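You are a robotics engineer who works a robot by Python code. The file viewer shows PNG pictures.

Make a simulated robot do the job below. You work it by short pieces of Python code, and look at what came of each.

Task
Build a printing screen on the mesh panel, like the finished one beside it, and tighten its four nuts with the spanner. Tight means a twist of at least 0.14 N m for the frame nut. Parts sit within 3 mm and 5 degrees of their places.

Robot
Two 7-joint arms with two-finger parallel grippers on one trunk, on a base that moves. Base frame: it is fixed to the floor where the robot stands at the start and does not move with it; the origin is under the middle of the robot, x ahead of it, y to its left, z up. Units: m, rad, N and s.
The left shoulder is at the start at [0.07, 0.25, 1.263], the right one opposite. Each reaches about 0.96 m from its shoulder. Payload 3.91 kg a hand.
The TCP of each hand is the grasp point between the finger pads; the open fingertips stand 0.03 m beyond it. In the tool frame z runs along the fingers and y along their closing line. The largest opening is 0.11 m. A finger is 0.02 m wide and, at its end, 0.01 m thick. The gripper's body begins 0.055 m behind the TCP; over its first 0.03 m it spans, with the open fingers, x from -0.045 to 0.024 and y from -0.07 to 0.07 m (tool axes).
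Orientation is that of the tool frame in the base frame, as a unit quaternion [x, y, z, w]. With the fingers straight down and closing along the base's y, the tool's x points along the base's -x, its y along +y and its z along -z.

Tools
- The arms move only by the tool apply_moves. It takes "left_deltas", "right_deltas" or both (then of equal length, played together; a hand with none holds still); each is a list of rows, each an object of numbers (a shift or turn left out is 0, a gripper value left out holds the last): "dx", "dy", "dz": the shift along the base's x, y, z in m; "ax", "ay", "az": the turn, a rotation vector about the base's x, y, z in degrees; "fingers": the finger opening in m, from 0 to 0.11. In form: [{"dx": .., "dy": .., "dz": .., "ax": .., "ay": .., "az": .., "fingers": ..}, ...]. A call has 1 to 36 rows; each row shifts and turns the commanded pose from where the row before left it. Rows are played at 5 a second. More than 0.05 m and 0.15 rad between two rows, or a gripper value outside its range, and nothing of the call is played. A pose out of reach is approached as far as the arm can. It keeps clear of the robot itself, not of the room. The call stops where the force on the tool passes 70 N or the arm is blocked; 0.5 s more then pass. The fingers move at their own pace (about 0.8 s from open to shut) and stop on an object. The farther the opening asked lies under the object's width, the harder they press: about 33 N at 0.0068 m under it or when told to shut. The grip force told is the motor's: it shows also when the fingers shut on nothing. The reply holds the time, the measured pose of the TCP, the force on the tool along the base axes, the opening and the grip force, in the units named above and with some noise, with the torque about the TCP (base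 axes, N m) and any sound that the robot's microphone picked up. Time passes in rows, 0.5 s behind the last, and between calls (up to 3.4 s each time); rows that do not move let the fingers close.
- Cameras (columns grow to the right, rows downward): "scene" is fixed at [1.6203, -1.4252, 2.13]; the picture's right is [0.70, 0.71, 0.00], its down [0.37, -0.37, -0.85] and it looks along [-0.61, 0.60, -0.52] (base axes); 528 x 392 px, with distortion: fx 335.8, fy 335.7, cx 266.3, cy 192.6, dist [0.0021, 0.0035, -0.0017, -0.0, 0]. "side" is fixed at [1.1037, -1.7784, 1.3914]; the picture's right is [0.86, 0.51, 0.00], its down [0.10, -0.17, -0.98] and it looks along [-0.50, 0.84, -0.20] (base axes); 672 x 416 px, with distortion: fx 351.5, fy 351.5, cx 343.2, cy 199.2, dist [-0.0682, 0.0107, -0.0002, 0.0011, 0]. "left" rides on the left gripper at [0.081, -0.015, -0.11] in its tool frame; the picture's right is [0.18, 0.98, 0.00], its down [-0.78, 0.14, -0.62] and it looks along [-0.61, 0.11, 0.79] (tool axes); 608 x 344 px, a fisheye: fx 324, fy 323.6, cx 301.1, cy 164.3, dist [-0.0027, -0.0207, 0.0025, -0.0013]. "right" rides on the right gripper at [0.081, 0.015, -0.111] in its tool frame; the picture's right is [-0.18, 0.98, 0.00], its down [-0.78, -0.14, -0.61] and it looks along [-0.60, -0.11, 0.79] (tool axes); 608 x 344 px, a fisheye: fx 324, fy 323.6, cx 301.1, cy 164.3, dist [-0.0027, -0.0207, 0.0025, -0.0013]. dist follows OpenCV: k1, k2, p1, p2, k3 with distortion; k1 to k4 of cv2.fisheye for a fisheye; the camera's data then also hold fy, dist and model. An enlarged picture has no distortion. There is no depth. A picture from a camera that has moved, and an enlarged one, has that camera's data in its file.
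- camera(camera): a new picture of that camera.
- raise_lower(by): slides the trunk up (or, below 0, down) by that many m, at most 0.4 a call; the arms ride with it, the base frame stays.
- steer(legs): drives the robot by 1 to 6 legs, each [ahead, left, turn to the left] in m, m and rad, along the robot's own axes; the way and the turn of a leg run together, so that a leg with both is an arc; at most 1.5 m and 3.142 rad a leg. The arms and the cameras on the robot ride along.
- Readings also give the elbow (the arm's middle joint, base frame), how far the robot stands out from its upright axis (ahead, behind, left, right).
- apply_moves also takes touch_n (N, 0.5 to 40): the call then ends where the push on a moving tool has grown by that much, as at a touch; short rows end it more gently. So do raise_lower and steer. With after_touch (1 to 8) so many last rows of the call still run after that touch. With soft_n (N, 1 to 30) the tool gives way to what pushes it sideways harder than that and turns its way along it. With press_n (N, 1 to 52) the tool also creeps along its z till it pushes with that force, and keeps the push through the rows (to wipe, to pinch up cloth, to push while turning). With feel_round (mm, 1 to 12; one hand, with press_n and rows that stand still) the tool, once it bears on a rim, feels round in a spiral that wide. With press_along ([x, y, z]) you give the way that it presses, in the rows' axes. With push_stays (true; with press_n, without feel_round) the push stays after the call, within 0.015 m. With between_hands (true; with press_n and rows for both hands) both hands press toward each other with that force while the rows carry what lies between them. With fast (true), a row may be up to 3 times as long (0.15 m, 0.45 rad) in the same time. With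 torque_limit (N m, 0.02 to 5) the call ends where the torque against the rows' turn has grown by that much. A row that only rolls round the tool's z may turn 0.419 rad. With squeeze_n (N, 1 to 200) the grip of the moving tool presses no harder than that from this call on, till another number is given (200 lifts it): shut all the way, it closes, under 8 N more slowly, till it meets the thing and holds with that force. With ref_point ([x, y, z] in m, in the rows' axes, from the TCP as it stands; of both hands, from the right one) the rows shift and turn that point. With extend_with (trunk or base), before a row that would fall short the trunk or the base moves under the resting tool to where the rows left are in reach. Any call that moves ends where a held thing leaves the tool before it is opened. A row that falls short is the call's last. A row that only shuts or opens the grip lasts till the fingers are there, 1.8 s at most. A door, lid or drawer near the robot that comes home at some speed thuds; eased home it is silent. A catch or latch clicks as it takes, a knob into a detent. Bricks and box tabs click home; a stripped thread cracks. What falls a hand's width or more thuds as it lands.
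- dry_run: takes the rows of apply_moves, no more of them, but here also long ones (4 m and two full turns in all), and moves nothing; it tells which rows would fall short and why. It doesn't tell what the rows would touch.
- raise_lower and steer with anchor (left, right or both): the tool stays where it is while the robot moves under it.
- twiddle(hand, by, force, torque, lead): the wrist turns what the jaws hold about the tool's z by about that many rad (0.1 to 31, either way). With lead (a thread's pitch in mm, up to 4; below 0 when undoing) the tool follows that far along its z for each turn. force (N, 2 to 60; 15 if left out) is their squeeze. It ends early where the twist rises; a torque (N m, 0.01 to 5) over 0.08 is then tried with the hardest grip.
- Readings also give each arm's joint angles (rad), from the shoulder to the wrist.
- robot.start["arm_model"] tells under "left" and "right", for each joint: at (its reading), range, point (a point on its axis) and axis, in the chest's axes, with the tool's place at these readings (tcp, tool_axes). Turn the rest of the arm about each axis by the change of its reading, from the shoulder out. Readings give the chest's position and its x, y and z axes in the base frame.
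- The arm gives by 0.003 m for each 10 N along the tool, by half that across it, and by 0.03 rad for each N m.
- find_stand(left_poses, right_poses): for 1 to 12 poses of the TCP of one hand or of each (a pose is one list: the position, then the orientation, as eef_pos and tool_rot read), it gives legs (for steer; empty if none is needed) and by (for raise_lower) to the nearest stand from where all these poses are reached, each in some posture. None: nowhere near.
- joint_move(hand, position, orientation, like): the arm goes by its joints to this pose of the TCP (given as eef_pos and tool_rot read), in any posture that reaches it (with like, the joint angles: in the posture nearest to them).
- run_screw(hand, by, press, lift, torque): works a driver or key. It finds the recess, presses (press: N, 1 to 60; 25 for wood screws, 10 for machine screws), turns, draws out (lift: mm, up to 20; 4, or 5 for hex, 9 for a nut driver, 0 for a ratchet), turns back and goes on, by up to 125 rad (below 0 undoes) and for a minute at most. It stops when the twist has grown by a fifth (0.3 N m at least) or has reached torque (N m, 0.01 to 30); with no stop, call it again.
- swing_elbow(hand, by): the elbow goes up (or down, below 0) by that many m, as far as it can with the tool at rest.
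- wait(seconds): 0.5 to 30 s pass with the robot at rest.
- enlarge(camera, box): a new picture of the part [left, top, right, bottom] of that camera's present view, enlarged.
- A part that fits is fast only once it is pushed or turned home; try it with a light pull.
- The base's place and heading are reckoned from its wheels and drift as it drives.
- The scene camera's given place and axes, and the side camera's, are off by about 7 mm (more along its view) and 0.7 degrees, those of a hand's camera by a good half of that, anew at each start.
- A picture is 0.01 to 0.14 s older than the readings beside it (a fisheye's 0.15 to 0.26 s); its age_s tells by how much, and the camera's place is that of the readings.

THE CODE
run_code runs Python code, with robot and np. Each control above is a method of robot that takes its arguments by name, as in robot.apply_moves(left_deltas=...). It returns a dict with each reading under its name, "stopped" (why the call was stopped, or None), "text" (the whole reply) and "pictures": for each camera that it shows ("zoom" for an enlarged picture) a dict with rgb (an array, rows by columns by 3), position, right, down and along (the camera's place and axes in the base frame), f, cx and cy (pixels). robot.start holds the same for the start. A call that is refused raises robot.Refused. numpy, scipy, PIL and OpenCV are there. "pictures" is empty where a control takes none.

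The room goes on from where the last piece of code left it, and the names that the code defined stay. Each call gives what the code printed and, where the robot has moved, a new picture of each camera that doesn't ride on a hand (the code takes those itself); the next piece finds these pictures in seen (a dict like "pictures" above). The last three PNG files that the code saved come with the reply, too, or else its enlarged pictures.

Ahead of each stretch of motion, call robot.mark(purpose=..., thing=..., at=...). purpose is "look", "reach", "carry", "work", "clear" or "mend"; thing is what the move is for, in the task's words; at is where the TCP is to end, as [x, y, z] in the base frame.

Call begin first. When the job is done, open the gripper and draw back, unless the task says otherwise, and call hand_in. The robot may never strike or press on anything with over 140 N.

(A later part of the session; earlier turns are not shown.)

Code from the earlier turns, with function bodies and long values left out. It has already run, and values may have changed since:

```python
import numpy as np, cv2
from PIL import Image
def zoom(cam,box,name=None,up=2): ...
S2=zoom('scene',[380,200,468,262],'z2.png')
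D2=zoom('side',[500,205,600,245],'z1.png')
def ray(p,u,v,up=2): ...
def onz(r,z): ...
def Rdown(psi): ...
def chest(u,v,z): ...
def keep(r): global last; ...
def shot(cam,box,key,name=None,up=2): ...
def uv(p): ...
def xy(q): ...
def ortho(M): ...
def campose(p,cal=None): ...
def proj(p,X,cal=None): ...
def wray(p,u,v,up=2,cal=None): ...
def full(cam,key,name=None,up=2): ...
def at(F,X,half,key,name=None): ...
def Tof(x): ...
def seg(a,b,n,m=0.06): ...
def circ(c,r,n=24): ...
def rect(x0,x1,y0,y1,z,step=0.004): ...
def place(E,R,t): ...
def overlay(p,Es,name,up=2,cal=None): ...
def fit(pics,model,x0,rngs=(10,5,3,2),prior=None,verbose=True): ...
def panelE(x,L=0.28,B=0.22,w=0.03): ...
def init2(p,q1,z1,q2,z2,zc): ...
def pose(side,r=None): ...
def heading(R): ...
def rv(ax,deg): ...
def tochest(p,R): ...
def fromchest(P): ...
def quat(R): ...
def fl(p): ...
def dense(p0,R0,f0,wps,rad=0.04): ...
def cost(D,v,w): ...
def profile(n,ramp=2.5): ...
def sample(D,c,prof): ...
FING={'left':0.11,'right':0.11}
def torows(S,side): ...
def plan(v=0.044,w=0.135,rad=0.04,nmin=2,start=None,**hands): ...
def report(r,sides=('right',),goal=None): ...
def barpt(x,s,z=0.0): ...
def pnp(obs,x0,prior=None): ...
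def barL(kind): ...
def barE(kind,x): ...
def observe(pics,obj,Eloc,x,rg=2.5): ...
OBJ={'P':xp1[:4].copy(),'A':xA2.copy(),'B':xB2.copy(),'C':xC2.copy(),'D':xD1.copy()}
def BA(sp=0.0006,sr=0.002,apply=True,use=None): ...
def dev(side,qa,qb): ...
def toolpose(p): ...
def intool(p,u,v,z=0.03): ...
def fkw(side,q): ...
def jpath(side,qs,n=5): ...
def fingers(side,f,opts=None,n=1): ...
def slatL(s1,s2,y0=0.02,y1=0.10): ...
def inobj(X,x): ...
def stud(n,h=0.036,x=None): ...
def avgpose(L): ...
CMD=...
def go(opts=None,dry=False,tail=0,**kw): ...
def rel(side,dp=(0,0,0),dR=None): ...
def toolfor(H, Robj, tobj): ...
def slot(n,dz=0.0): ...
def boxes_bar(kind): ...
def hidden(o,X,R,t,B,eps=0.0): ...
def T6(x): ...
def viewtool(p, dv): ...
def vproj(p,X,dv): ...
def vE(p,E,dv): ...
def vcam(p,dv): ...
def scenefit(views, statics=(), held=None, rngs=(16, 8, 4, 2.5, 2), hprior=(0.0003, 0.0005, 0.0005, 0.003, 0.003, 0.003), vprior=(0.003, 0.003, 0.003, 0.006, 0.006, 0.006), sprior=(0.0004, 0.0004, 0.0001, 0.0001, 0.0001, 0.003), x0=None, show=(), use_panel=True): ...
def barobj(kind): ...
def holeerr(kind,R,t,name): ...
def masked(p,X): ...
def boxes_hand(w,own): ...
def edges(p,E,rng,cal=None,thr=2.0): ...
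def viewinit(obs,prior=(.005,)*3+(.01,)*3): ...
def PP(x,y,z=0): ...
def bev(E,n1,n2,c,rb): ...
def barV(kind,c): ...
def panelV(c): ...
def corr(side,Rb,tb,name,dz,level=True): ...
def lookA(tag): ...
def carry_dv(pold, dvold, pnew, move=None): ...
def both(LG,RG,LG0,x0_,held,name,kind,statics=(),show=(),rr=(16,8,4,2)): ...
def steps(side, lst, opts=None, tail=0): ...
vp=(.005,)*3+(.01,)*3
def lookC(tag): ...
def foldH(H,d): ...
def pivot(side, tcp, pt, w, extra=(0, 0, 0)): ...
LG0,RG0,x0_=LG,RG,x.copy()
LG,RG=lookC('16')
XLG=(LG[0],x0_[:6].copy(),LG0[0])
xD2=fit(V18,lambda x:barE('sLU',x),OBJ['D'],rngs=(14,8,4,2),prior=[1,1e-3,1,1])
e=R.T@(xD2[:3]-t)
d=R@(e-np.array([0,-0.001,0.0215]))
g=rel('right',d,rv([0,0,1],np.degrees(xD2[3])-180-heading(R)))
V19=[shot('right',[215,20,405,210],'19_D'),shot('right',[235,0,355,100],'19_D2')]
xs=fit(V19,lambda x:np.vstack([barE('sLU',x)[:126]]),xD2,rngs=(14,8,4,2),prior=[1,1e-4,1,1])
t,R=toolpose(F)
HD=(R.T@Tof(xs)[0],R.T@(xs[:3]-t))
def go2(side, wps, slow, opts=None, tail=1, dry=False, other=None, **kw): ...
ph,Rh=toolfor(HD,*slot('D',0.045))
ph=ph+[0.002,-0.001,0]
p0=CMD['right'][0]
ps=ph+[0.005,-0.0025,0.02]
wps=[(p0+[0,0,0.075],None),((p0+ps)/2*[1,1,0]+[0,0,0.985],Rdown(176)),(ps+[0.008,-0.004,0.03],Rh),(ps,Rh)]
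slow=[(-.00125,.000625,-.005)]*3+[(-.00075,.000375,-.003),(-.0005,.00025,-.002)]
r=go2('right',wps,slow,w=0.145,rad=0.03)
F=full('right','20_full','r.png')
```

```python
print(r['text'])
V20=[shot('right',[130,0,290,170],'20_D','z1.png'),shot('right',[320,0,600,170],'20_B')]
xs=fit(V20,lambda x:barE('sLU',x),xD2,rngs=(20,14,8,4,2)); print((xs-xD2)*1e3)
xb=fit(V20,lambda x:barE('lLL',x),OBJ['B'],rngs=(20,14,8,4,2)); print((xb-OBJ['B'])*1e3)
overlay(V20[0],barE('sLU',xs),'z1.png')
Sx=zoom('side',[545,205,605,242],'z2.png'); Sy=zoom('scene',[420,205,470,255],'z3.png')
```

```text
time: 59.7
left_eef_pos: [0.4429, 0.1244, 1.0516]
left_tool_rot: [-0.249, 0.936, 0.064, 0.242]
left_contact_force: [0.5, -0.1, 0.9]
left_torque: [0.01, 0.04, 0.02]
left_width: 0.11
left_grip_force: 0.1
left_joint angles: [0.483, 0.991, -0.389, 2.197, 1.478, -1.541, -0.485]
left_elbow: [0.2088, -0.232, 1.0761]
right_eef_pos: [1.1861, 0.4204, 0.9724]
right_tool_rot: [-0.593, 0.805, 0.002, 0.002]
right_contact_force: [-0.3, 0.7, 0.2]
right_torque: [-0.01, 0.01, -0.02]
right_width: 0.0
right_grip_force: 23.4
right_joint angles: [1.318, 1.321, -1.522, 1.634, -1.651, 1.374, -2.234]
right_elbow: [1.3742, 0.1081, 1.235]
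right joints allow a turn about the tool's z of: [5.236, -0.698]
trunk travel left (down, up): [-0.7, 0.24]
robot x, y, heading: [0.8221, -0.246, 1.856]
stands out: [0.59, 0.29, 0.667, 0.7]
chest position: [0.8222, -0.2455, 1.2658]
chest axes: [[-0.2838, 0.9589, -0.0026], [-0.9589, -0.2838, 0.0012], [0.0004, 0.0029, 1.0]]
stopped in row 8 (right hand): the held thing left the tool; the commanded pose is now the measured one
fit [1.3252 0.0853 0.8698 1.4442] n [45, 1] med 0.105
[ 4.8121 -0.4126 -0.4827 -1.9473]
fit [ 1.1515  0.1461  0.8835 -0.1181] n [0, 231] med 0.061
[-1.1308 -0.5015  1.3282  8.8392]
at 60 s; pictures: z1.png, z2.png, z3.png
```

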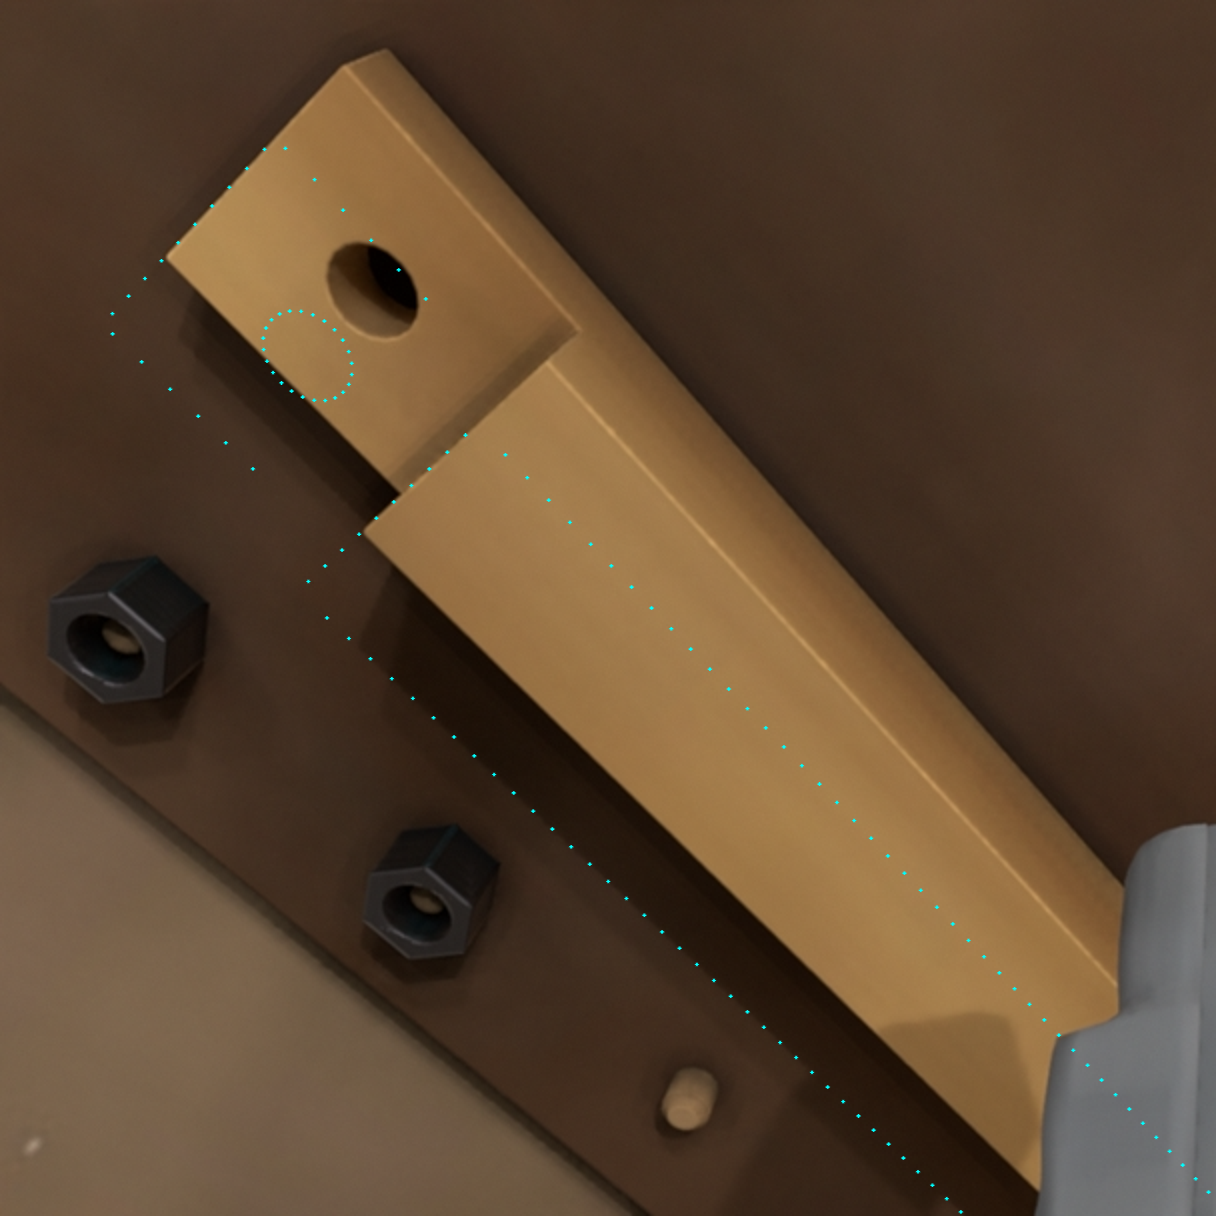

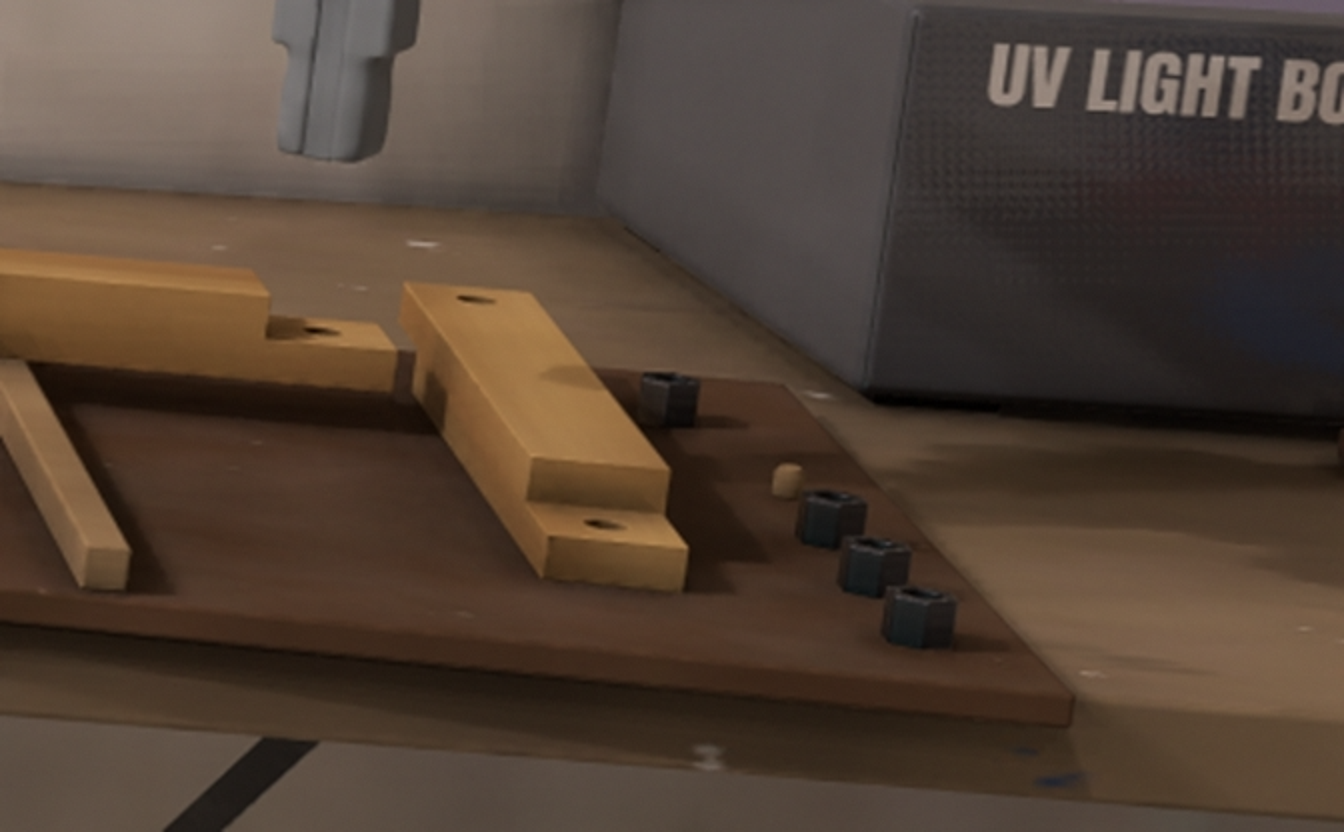

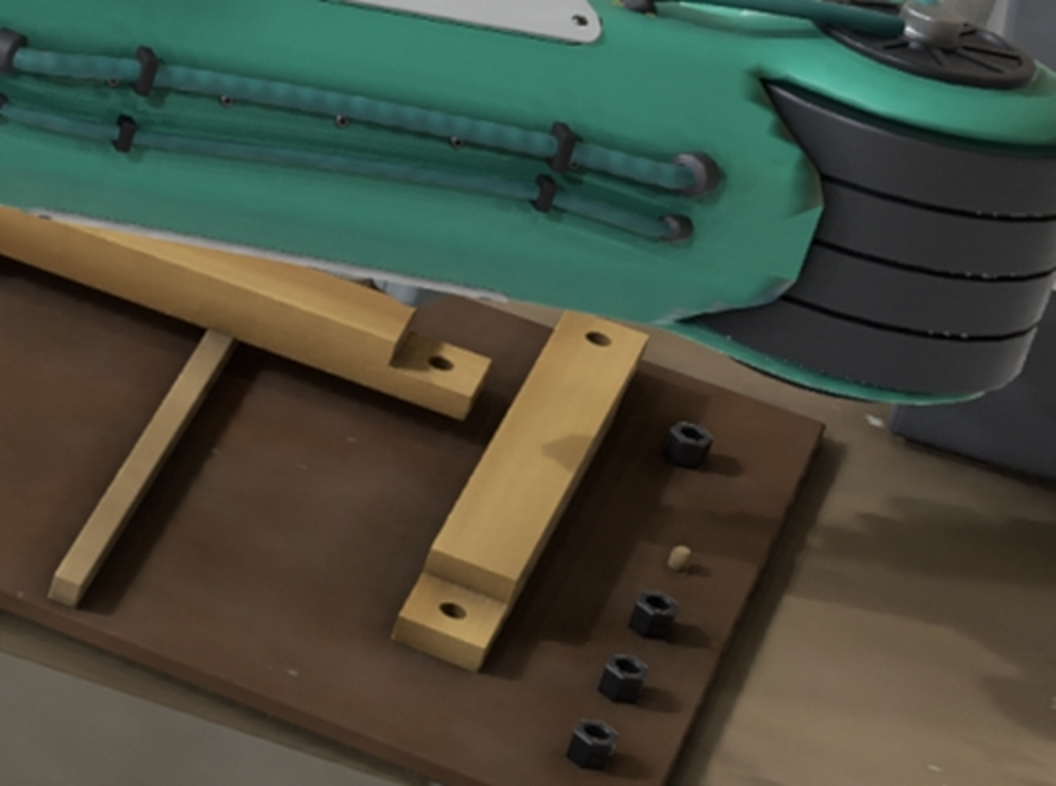

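```python
S2b=zoom('scene',[380,200,468,262]); D2b=zoom('side',[500,205,600,245])
for a_,b_,n in ((S2,S2b,'z1.png'),(D2,D2b,'z2.png')):
    A_=np.asarray(a_['rgb']).astype(float).mean(2); B_=np.asarray(b_['rgb']).astype(float).mean(2); B_*=np.median(A_)/np.median(B_)
    im=np.clip(np.stack([A_,B_,B_],-1)*1.5,0,255).astype(np.uint8); Image.fromarray(im).resize((im.shape[1]*2,im.shape[0]*2),Image.BICUBIC).save(n)
p=V20[0]
xs=pnp([(p,(-.095,0,0),(373,290)),(p,(-.11,-.015,0),(166,258)),(p,(-.11,.015,0),(346,66)),(p,(-.0795,-.015,.012),(363,532)),(p,(-.0795,.015,.012),(548,362)),(p,(0.012,-.015,.012),(1040,1192))][:5],xD2)
xs=fit(V20,lambda x:barE('sLU',x),xs,rngs=(8,4,3,2)); print((xs-xD2)*1e3); overlay(V20[0],barE('sLU',xs),'z3.png')
```

```text
pnp [1.315  0.0867 0.869  1.4396] 1.19
fit [1.3139 0.0867 0.8704 1.4442] n [129, 5] med 0.143
[-6.4733  1.0544  0.1013 -1.9905]
at 60 s; pictures: z1.png, z2.png, z3.png
```

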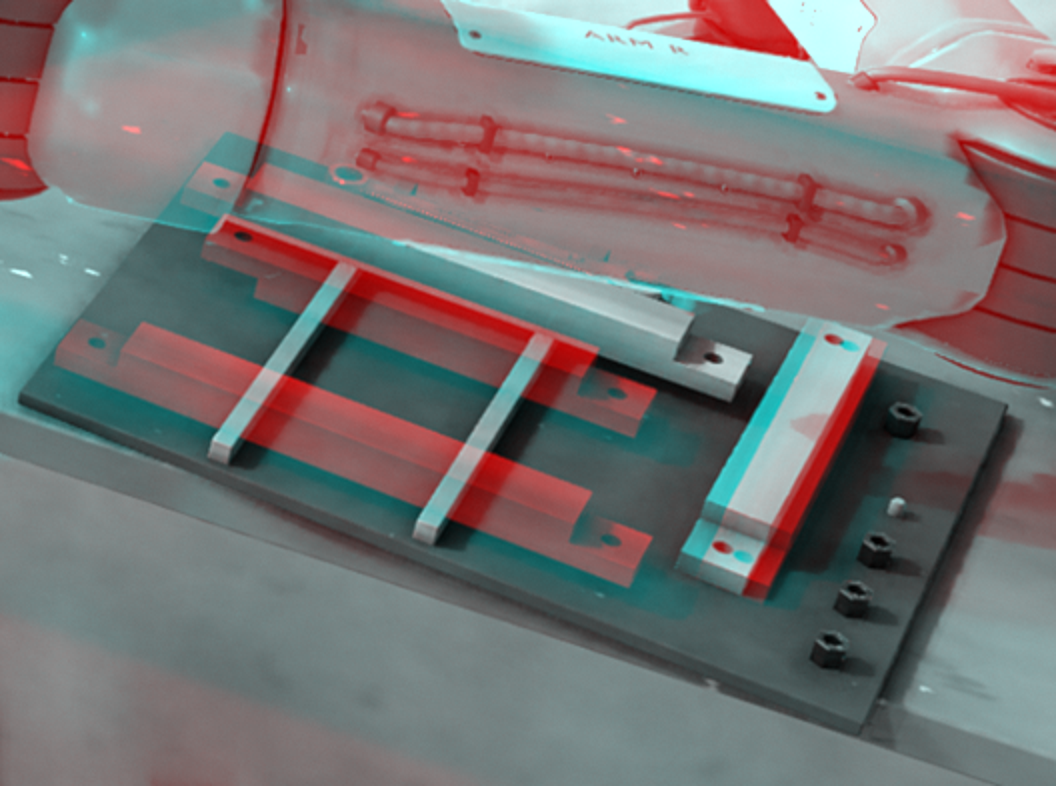

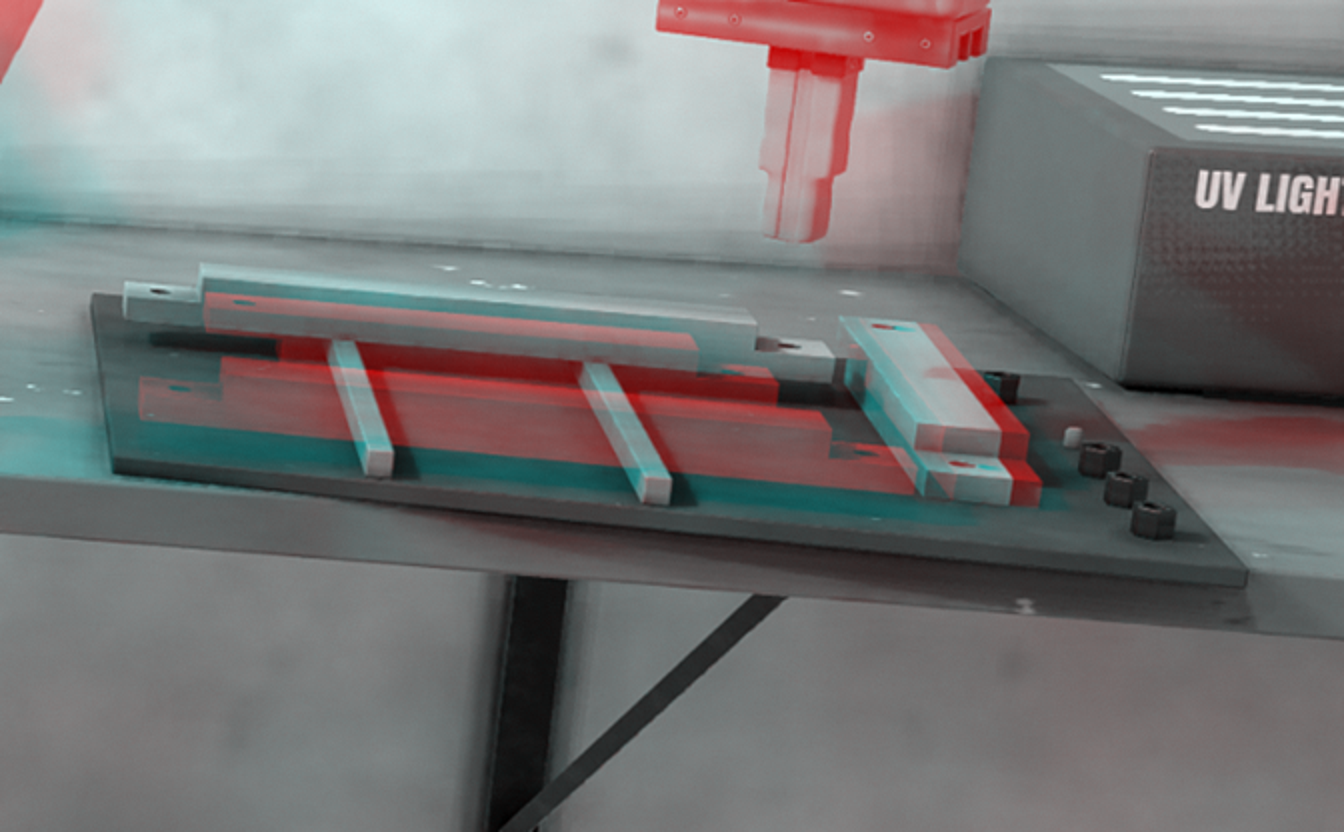

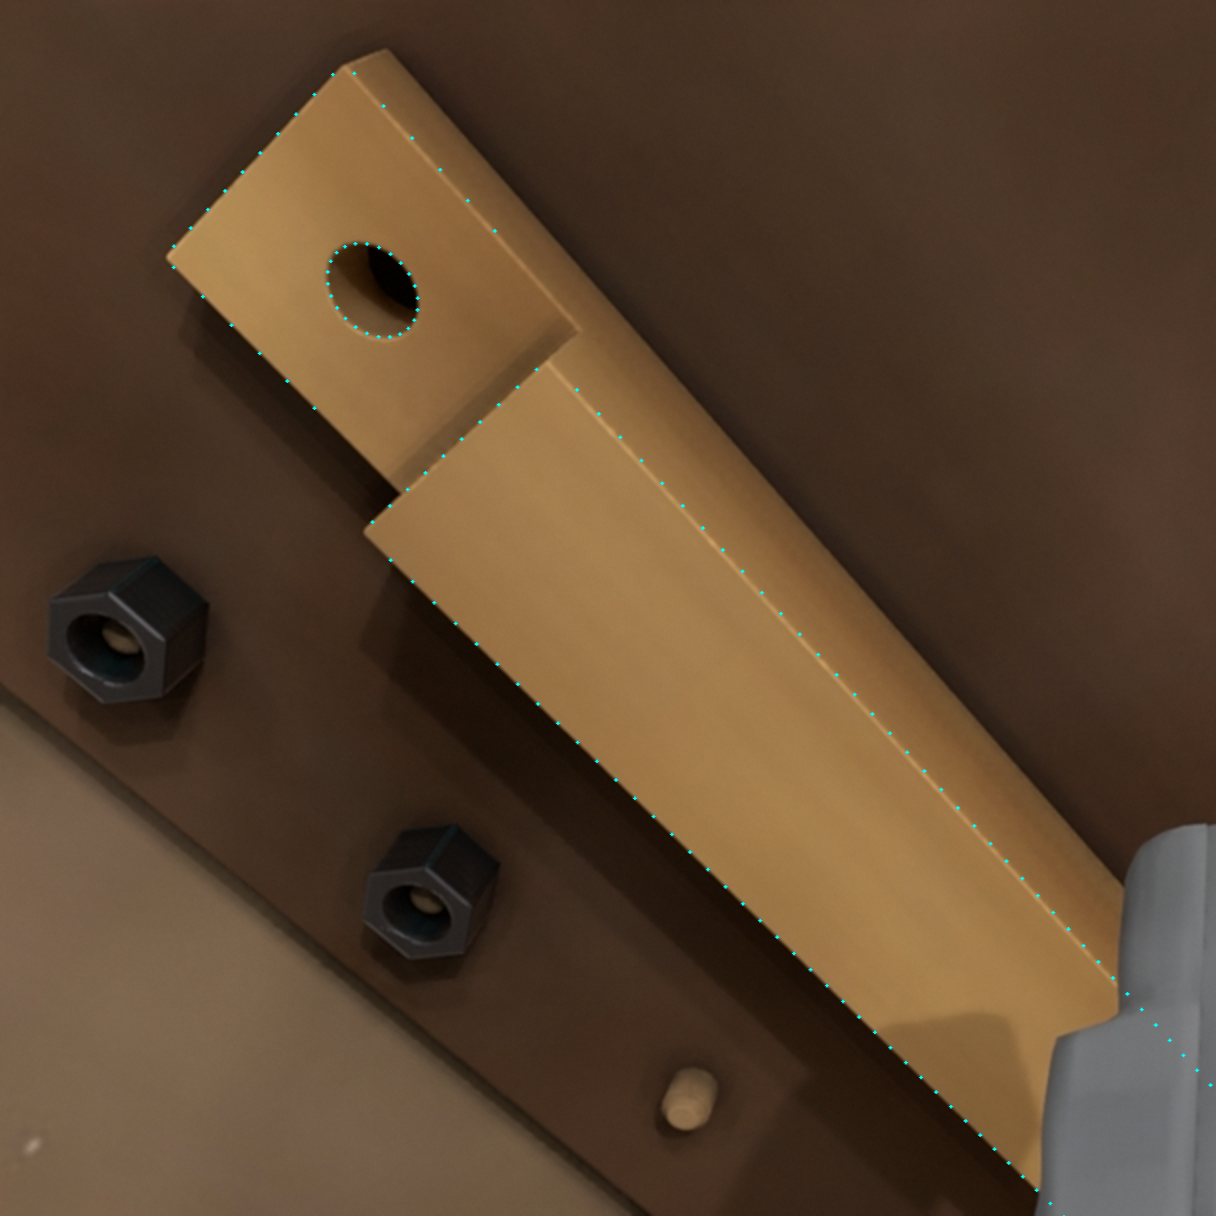

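```python
F20=F; N20=[shot('right',[70,20,120,70],'20_n1'),shot('right',[105,56,155,106],'20_n2'),shot('right',[143,93,193,143],'20_n3'),shot('right',[395,40,580,175],'20_sp')]
for q0,q1,z in (((743,556),(721,547),0.870),((849,345),(833,339),0.882)): print((onz(ray(S2,*q1),z)-onz(ray(S2,*q0),z))@np.array([[np.cos(np.radians(14.2)),-np.sin(np.radians(14.2)),0],[np.sin(np.radians(14.2)),np.cos(np.radians(14.2)),0],[0,0,1]])*1e3)
xD3=np.array([1.3135,0.0862,0.8703,1.438]); RD=Rdown(180+np.degrees(xD3[3])); pD=np.array([xD3[0],xD3[1],0.8912])+RD@np.array([0,0.0009,0])
robot.mark(purpose='mend',thing='second short bar: grip it again after it slipped',at=fl(pD))
CMD['right']=pose('right')
r=go(right=[(pD+[0,0,0.06],RD,0.042),(pD+[0,0,0.028],RD,0.042)],rad=0.03,v=0.03,tail=1)
F=full('right','21_full','r.png')
V21=[shot('right',[215,0,405,210],'21_D')]
xD2=fit(V21,lambda x:barE('sLU',x)[:126],xD3,rngs=(14,8,4,2),prior=[1,1e-3,1,1]); print((xD2-xD3)*1e3)
t,R=toolpose(F); e=R.T@(xD2[:3]-t); print('bar in tool',e*1e3, np.degrees(xD2[3])-180-heading(R))
```

```text
[-9.915   1.7287  0.    ]
[-7.552  1.304  0.   ]
right [1.3118 0.0875 0.9178] hd -97.52 zax [ 0.0044  0.0005 -1.    ] F [ 0.1 -0.3  0.5] T [ 0.05 -0.   -0.03] w 0.0424 g 0.0  err mm [-0.8127  1.212  -1.4   ] deg [ 0.03   -0.2546  0.0839] 
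   q [1.227, 1.299, -1.538, 1.45, -1.634, 1.262, -2.838] elb [ 1.3496 -0.2656  1.2259]
  t 61.5 chest z 1.2657 {'stopped': None, "right joints allow a turn about the tool's z of": [5.76, -0.175]}
fit [1.3151 0.0862 0.8698 1.4341] n [90] med 0.067
[ 1.5988 -0.0001 -0.502  -3.8737]
bar in tool [ 1.6763 -2.5812 49.7159] -0.48426292082987743
at 62 s; pictures: scene, side, r.png
```

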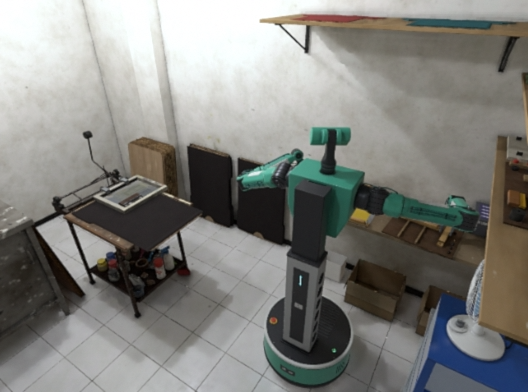

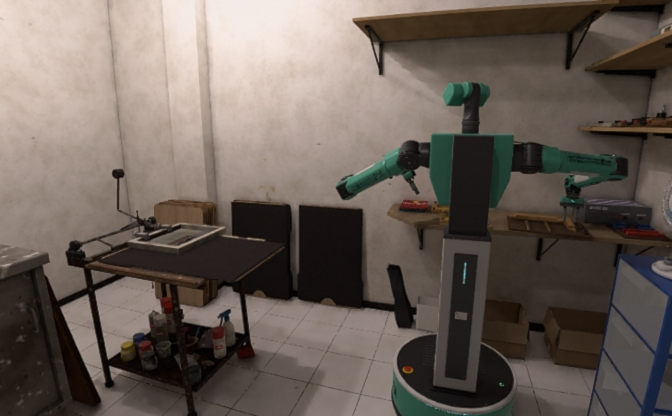

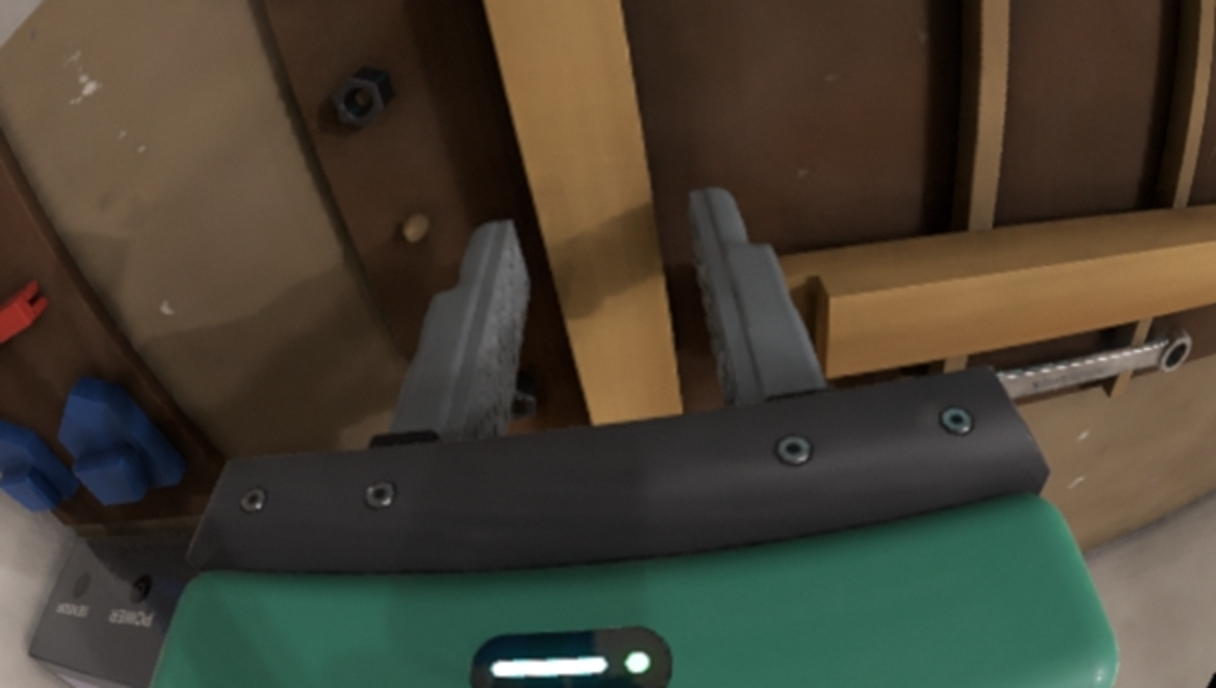

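```python
d=R@(e-np.array([0,-0.001,0.0215])); g=rel('right',d,rv([0,0,1],np.degrees(xD2[3])-180-heading(R))@rv([0,1,0],0.15))
r=go(right=[g],v=0.02); r=fingers('right',0.0,n=3)
F=full('right','22_full')
V19=[shot('right',[215,20,405,210],'22_D'),shot('right',[235,0,355,100],'22_D2')]
xs=fit(V19,lambda x:np.vstack([barE('sLU',x)[:126]]),xD2,rngs=(14,8,4,2),prior=[1,1e-4,1,1])
t,R=toolpose(F); print('bar in tool',R.T@(xs[:3]-t)*1e3, np.degrees(xs[3])-180-heading(R))
HD=(R.T@Tof(xs)[0],R.T@(xs[:3]-t))
robot.mark(purpose='carry',thing='second short bar onto the right studs',at=fl(toolfor(HD,*slot('D'))[0]))
r=steps('right',[(0,0,.003),(0,0,.007),(0,0,.012),(0,0,.015),(0,0,.015),(0,0,.008)],tail=2)
F=full('right','23_full','r.png')
```

```text
right [1.3136 0.0864 0.8897] hd -98.1 zax [ 0.0028 -0.0006 -1.    ] F [ 0.5 -0.   0.1] T [-0.01  0.    0.  ] w 0.0424 g 0.1  err mm [-0.5341  1.9598 -1.2909] deg [-0.0348 -0.3085 -0.0034] 
   q [1.183, 1.278, -1.546, 1.415, -1.634, 1.21, -2.84] elb [ 1.3487 -0.2602  1.2138]
  t 62.6 chest z 1.2657 {'stopped': None, "right joints allow a turn about the tool's z of": [5.76, -0.175]}
right [1.3138 0.0859 0.8897] hd -98.1 zax [ 0.0017  0.0011 -1.    ] F [-0.6 -0.2 -0.4] T [0.04 0.02 0.05] w 0.029 g 33.0  
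   q [1.183, 1.279, -1.546, 1.415, -1.634, 1.208, -2.841] elb [ 1.3474 -0.2609  1.2147]
  t 63.6 chest z 1.2657 {'stopped': None, 'left_mean force': [0.17, -0.29, 0.09], 'right_mean force': [-0.34, 0.24, 0.24], "right joints allow a turn about the tool's z of": [5.76, -0.175]}
fit [1.3144 0.0862 0.8697 1.4327] n [47, 30] med 0.138
bar in tool [-0.1202 -0.8058 21.1057] 0.00797553478514601
right [1.313  0.0856 0.9501] hd -98.1 zax [ 0.0028 -0.0006 -1.    ] F [ 0.6  0.3 -1.3] T [-0.02  0.02 -0.04] w 0.029 g 33.1  err mm [-1.0678  1.1755 -0.8909] deg [-0.0348 -0.3085 -0.0034] 
   q [1.255, 1.325, -1.494, 1.482, -1.63, 1.333, -2.829] elb [ 1.3524 -0.2764  1.2312]
  t 65.6 chest z 1.2657 {'stopped': None, 'left_mean force': [-0.23, 0.17, -0.06], 'right_mean force': [-0.17, 0.21, -0.65], "right joints allow a turn about the tool's z of": [5.76, -0.175]}
at 66 s; pictures: scene, side, r.png
```

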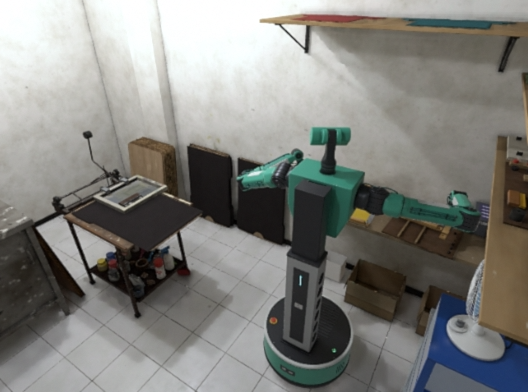

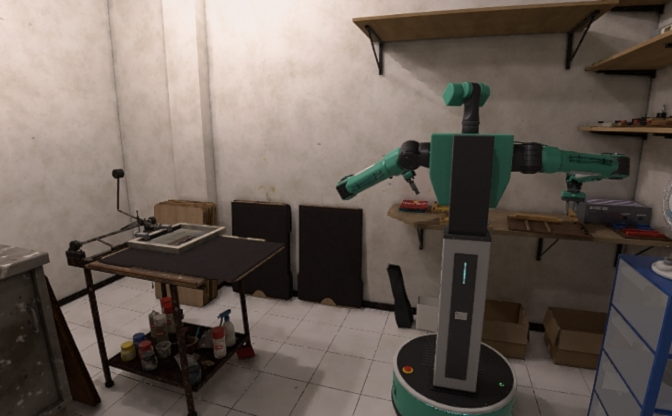

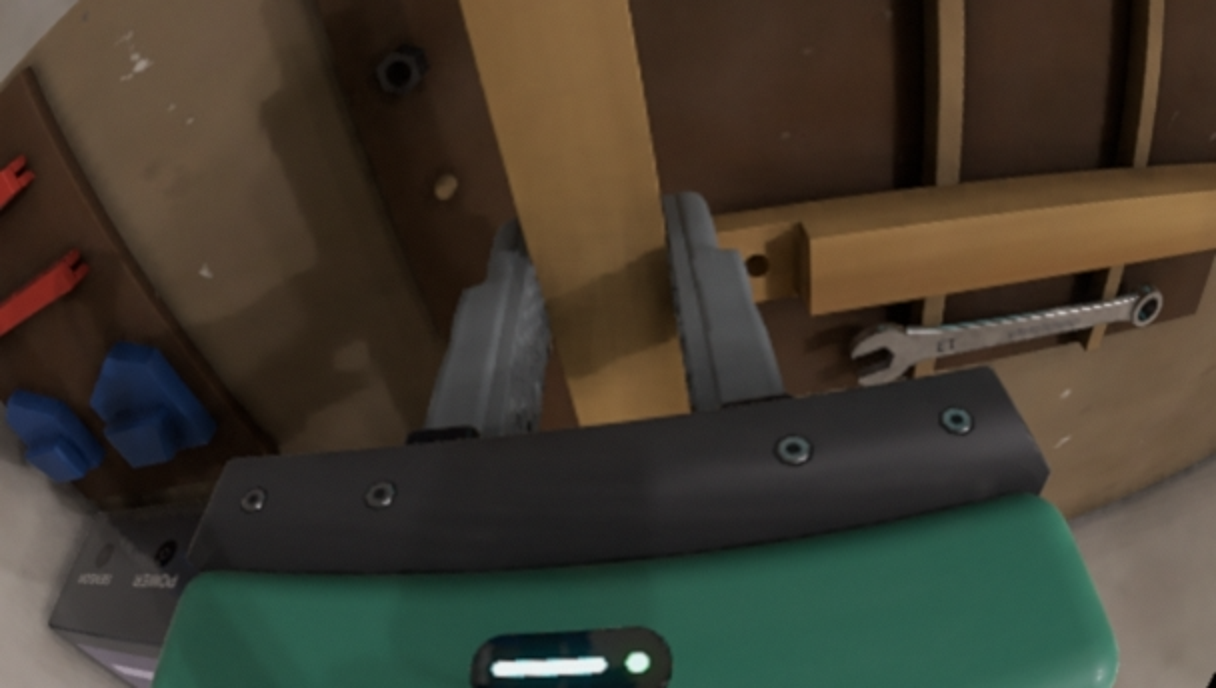

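```python
ph,Rh=toolfor(HD,*slot('D',0.045)); ph=ph+[0.002,-0.001,0]; print(ph,heading(Rh))
p0=CMD['right'][0]; ps=ph+[0.005,-0.0025,0.02]
wps=[((p0+ps)/2*[1,1,0]+[0,0,0.97],Rdown(176)),(ps+[0.008,-0.004,0.015],Rh),(ps,Rh)]
r=go2('right',wps,slow,w=0.14,rad=0.03)
F=full('right','24_full','r.png'); G=full('left','24g_full','l.png')
```

```text
[0.8839 0.0689 0.9307] 89.73309339795237
right [0.8839 0.0703 0.9297] hd 89.73 zax [-0.0016 -0.0012 -1.    ] F [ 0.4 -0.1  0.3] T [0.   0.   0.04] w 0.0291 g 32.7  err mm [ 0.0005  1.3396 -0.9833] deg [-0.0909 -0.1068 -0.0063] 
   q [1.211, 0.723, -1.497, 1.883, -1.88, 1.494, 1.18] elb [ 1.2166 -0.0946  1.1561]
  t 72.7 chest z 1.2646 {'stopped': None, "right joints allow a turn about the tool's z of": [1.92, -4.189]}
at 73 s; pictures: scene, side, r.png, l.png
```

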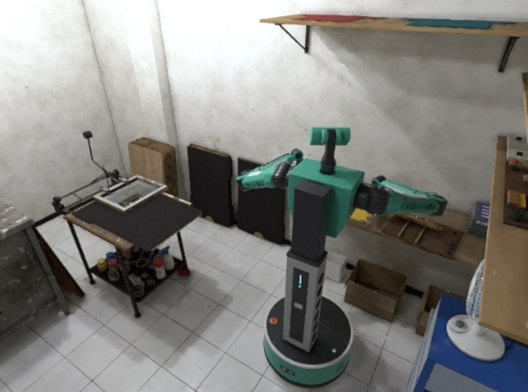

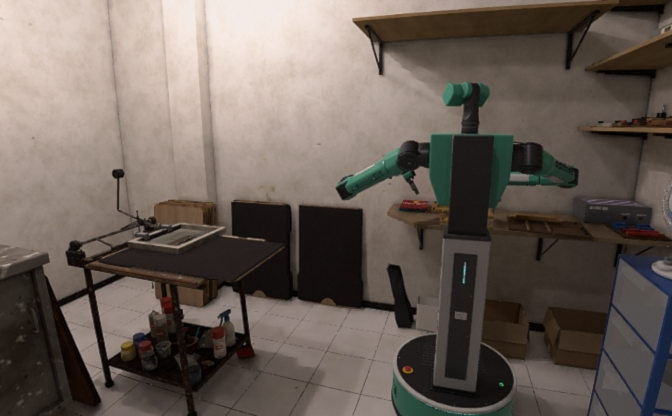

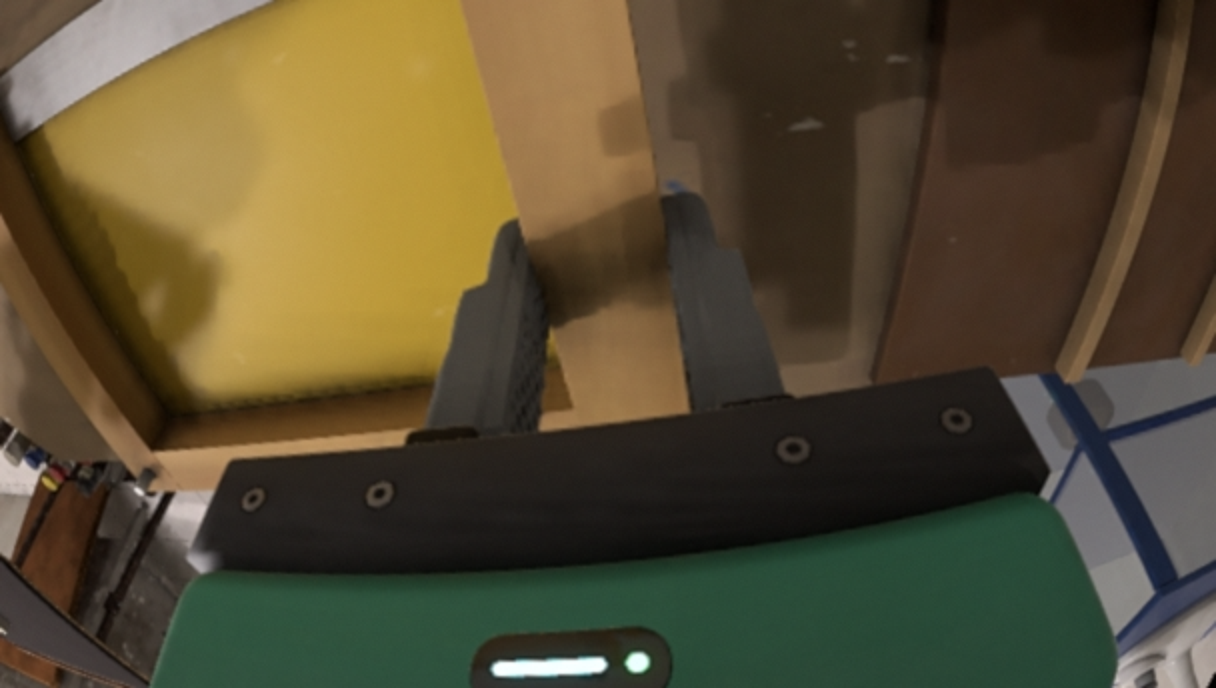

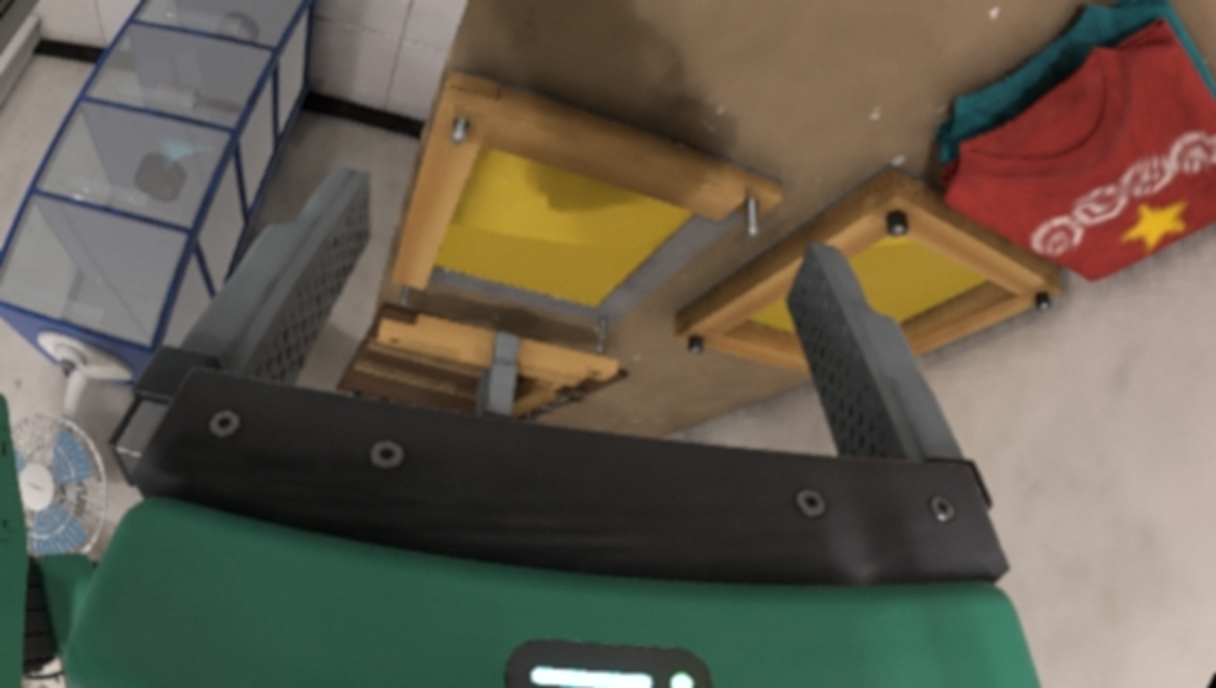

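```python
def lookD(tag):
    LG=[shot('left',[175,120,235,180],tag+'g_NR'),shot('left',[265,140,325,200],tag+'g_FR'),shot('left',[200,30,260,90],tag+'g_NL'),shot('left',[335,70,395,130],tag+'g_FL'),shot('left',[175,25,400,200],tag+'g_P')]
    RG=[shot('right',[215,20,405,210],tag+'_D'),shot('right',[0,0,130,130],tag+'_P1'),shot('right',[25,170,115,260],tag+'_P2'),shot('right',[110,160,290,240],tag+'_P3')]
    return LG,RG
LGp=LG; xlp=x0_[:6].copy(); LG,RG=lookD('24')
stA=(*barobj('lLL'),*slot('A')); stC=(*barobj('sUL'),*slot('C')); heldD=('right',*barobj('sLU'),HD)
xl=carry_dv(XLG[2],XLG[1],LG[0])
xl,dv,O=scenefit({'left':[LG[-1]]},[stA,stC],x0=np.r_[xl,-.0005,0,0,0,0,0,np.zeros(6)],rngs=(5,3,2),vprior=vp)
xl,dv,O=scenefit({'left':LG},[stA,stC],x0=xl,rngs=(6,3,2),vprior=vp,show=(LG[0],LG[1],LG[4]))
```

```text
left view mm/mrad [ 1.85  6.56  1.3   0.32 -8.07 -6.26] n 888 med px 0.13 <1px 0.99
  obj d [-0.24 -0.08 -0.03 -0.   -0.    3.59] sd [0.2  0.08 0.09 0.1  0.1  0.68]
  obj d [-0.34 -0.26 -0.01  0.   -0.    0.12] sd [0.1  0.16 0.09 0.1  0.1  1.15]
left view mm/mrad [ 1.79  6.28  1.21  1.21 -7.88 -6.62] n 1703 med px 0.24 <1px 0.99
  obj d [-0.15 -0.21 -0.14 -0.   -0.01  3.39] sd [0.11 0.03 0.07 0.1  0.1  0.24]
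  obj d [-0.45 -0.02  0.06  0.   -0.01  0.95] sd [0.04 0.08 0.06 0.1  0.1  0.41]
at 73 s; pictures: z1.png, z2.png, z3.png
```

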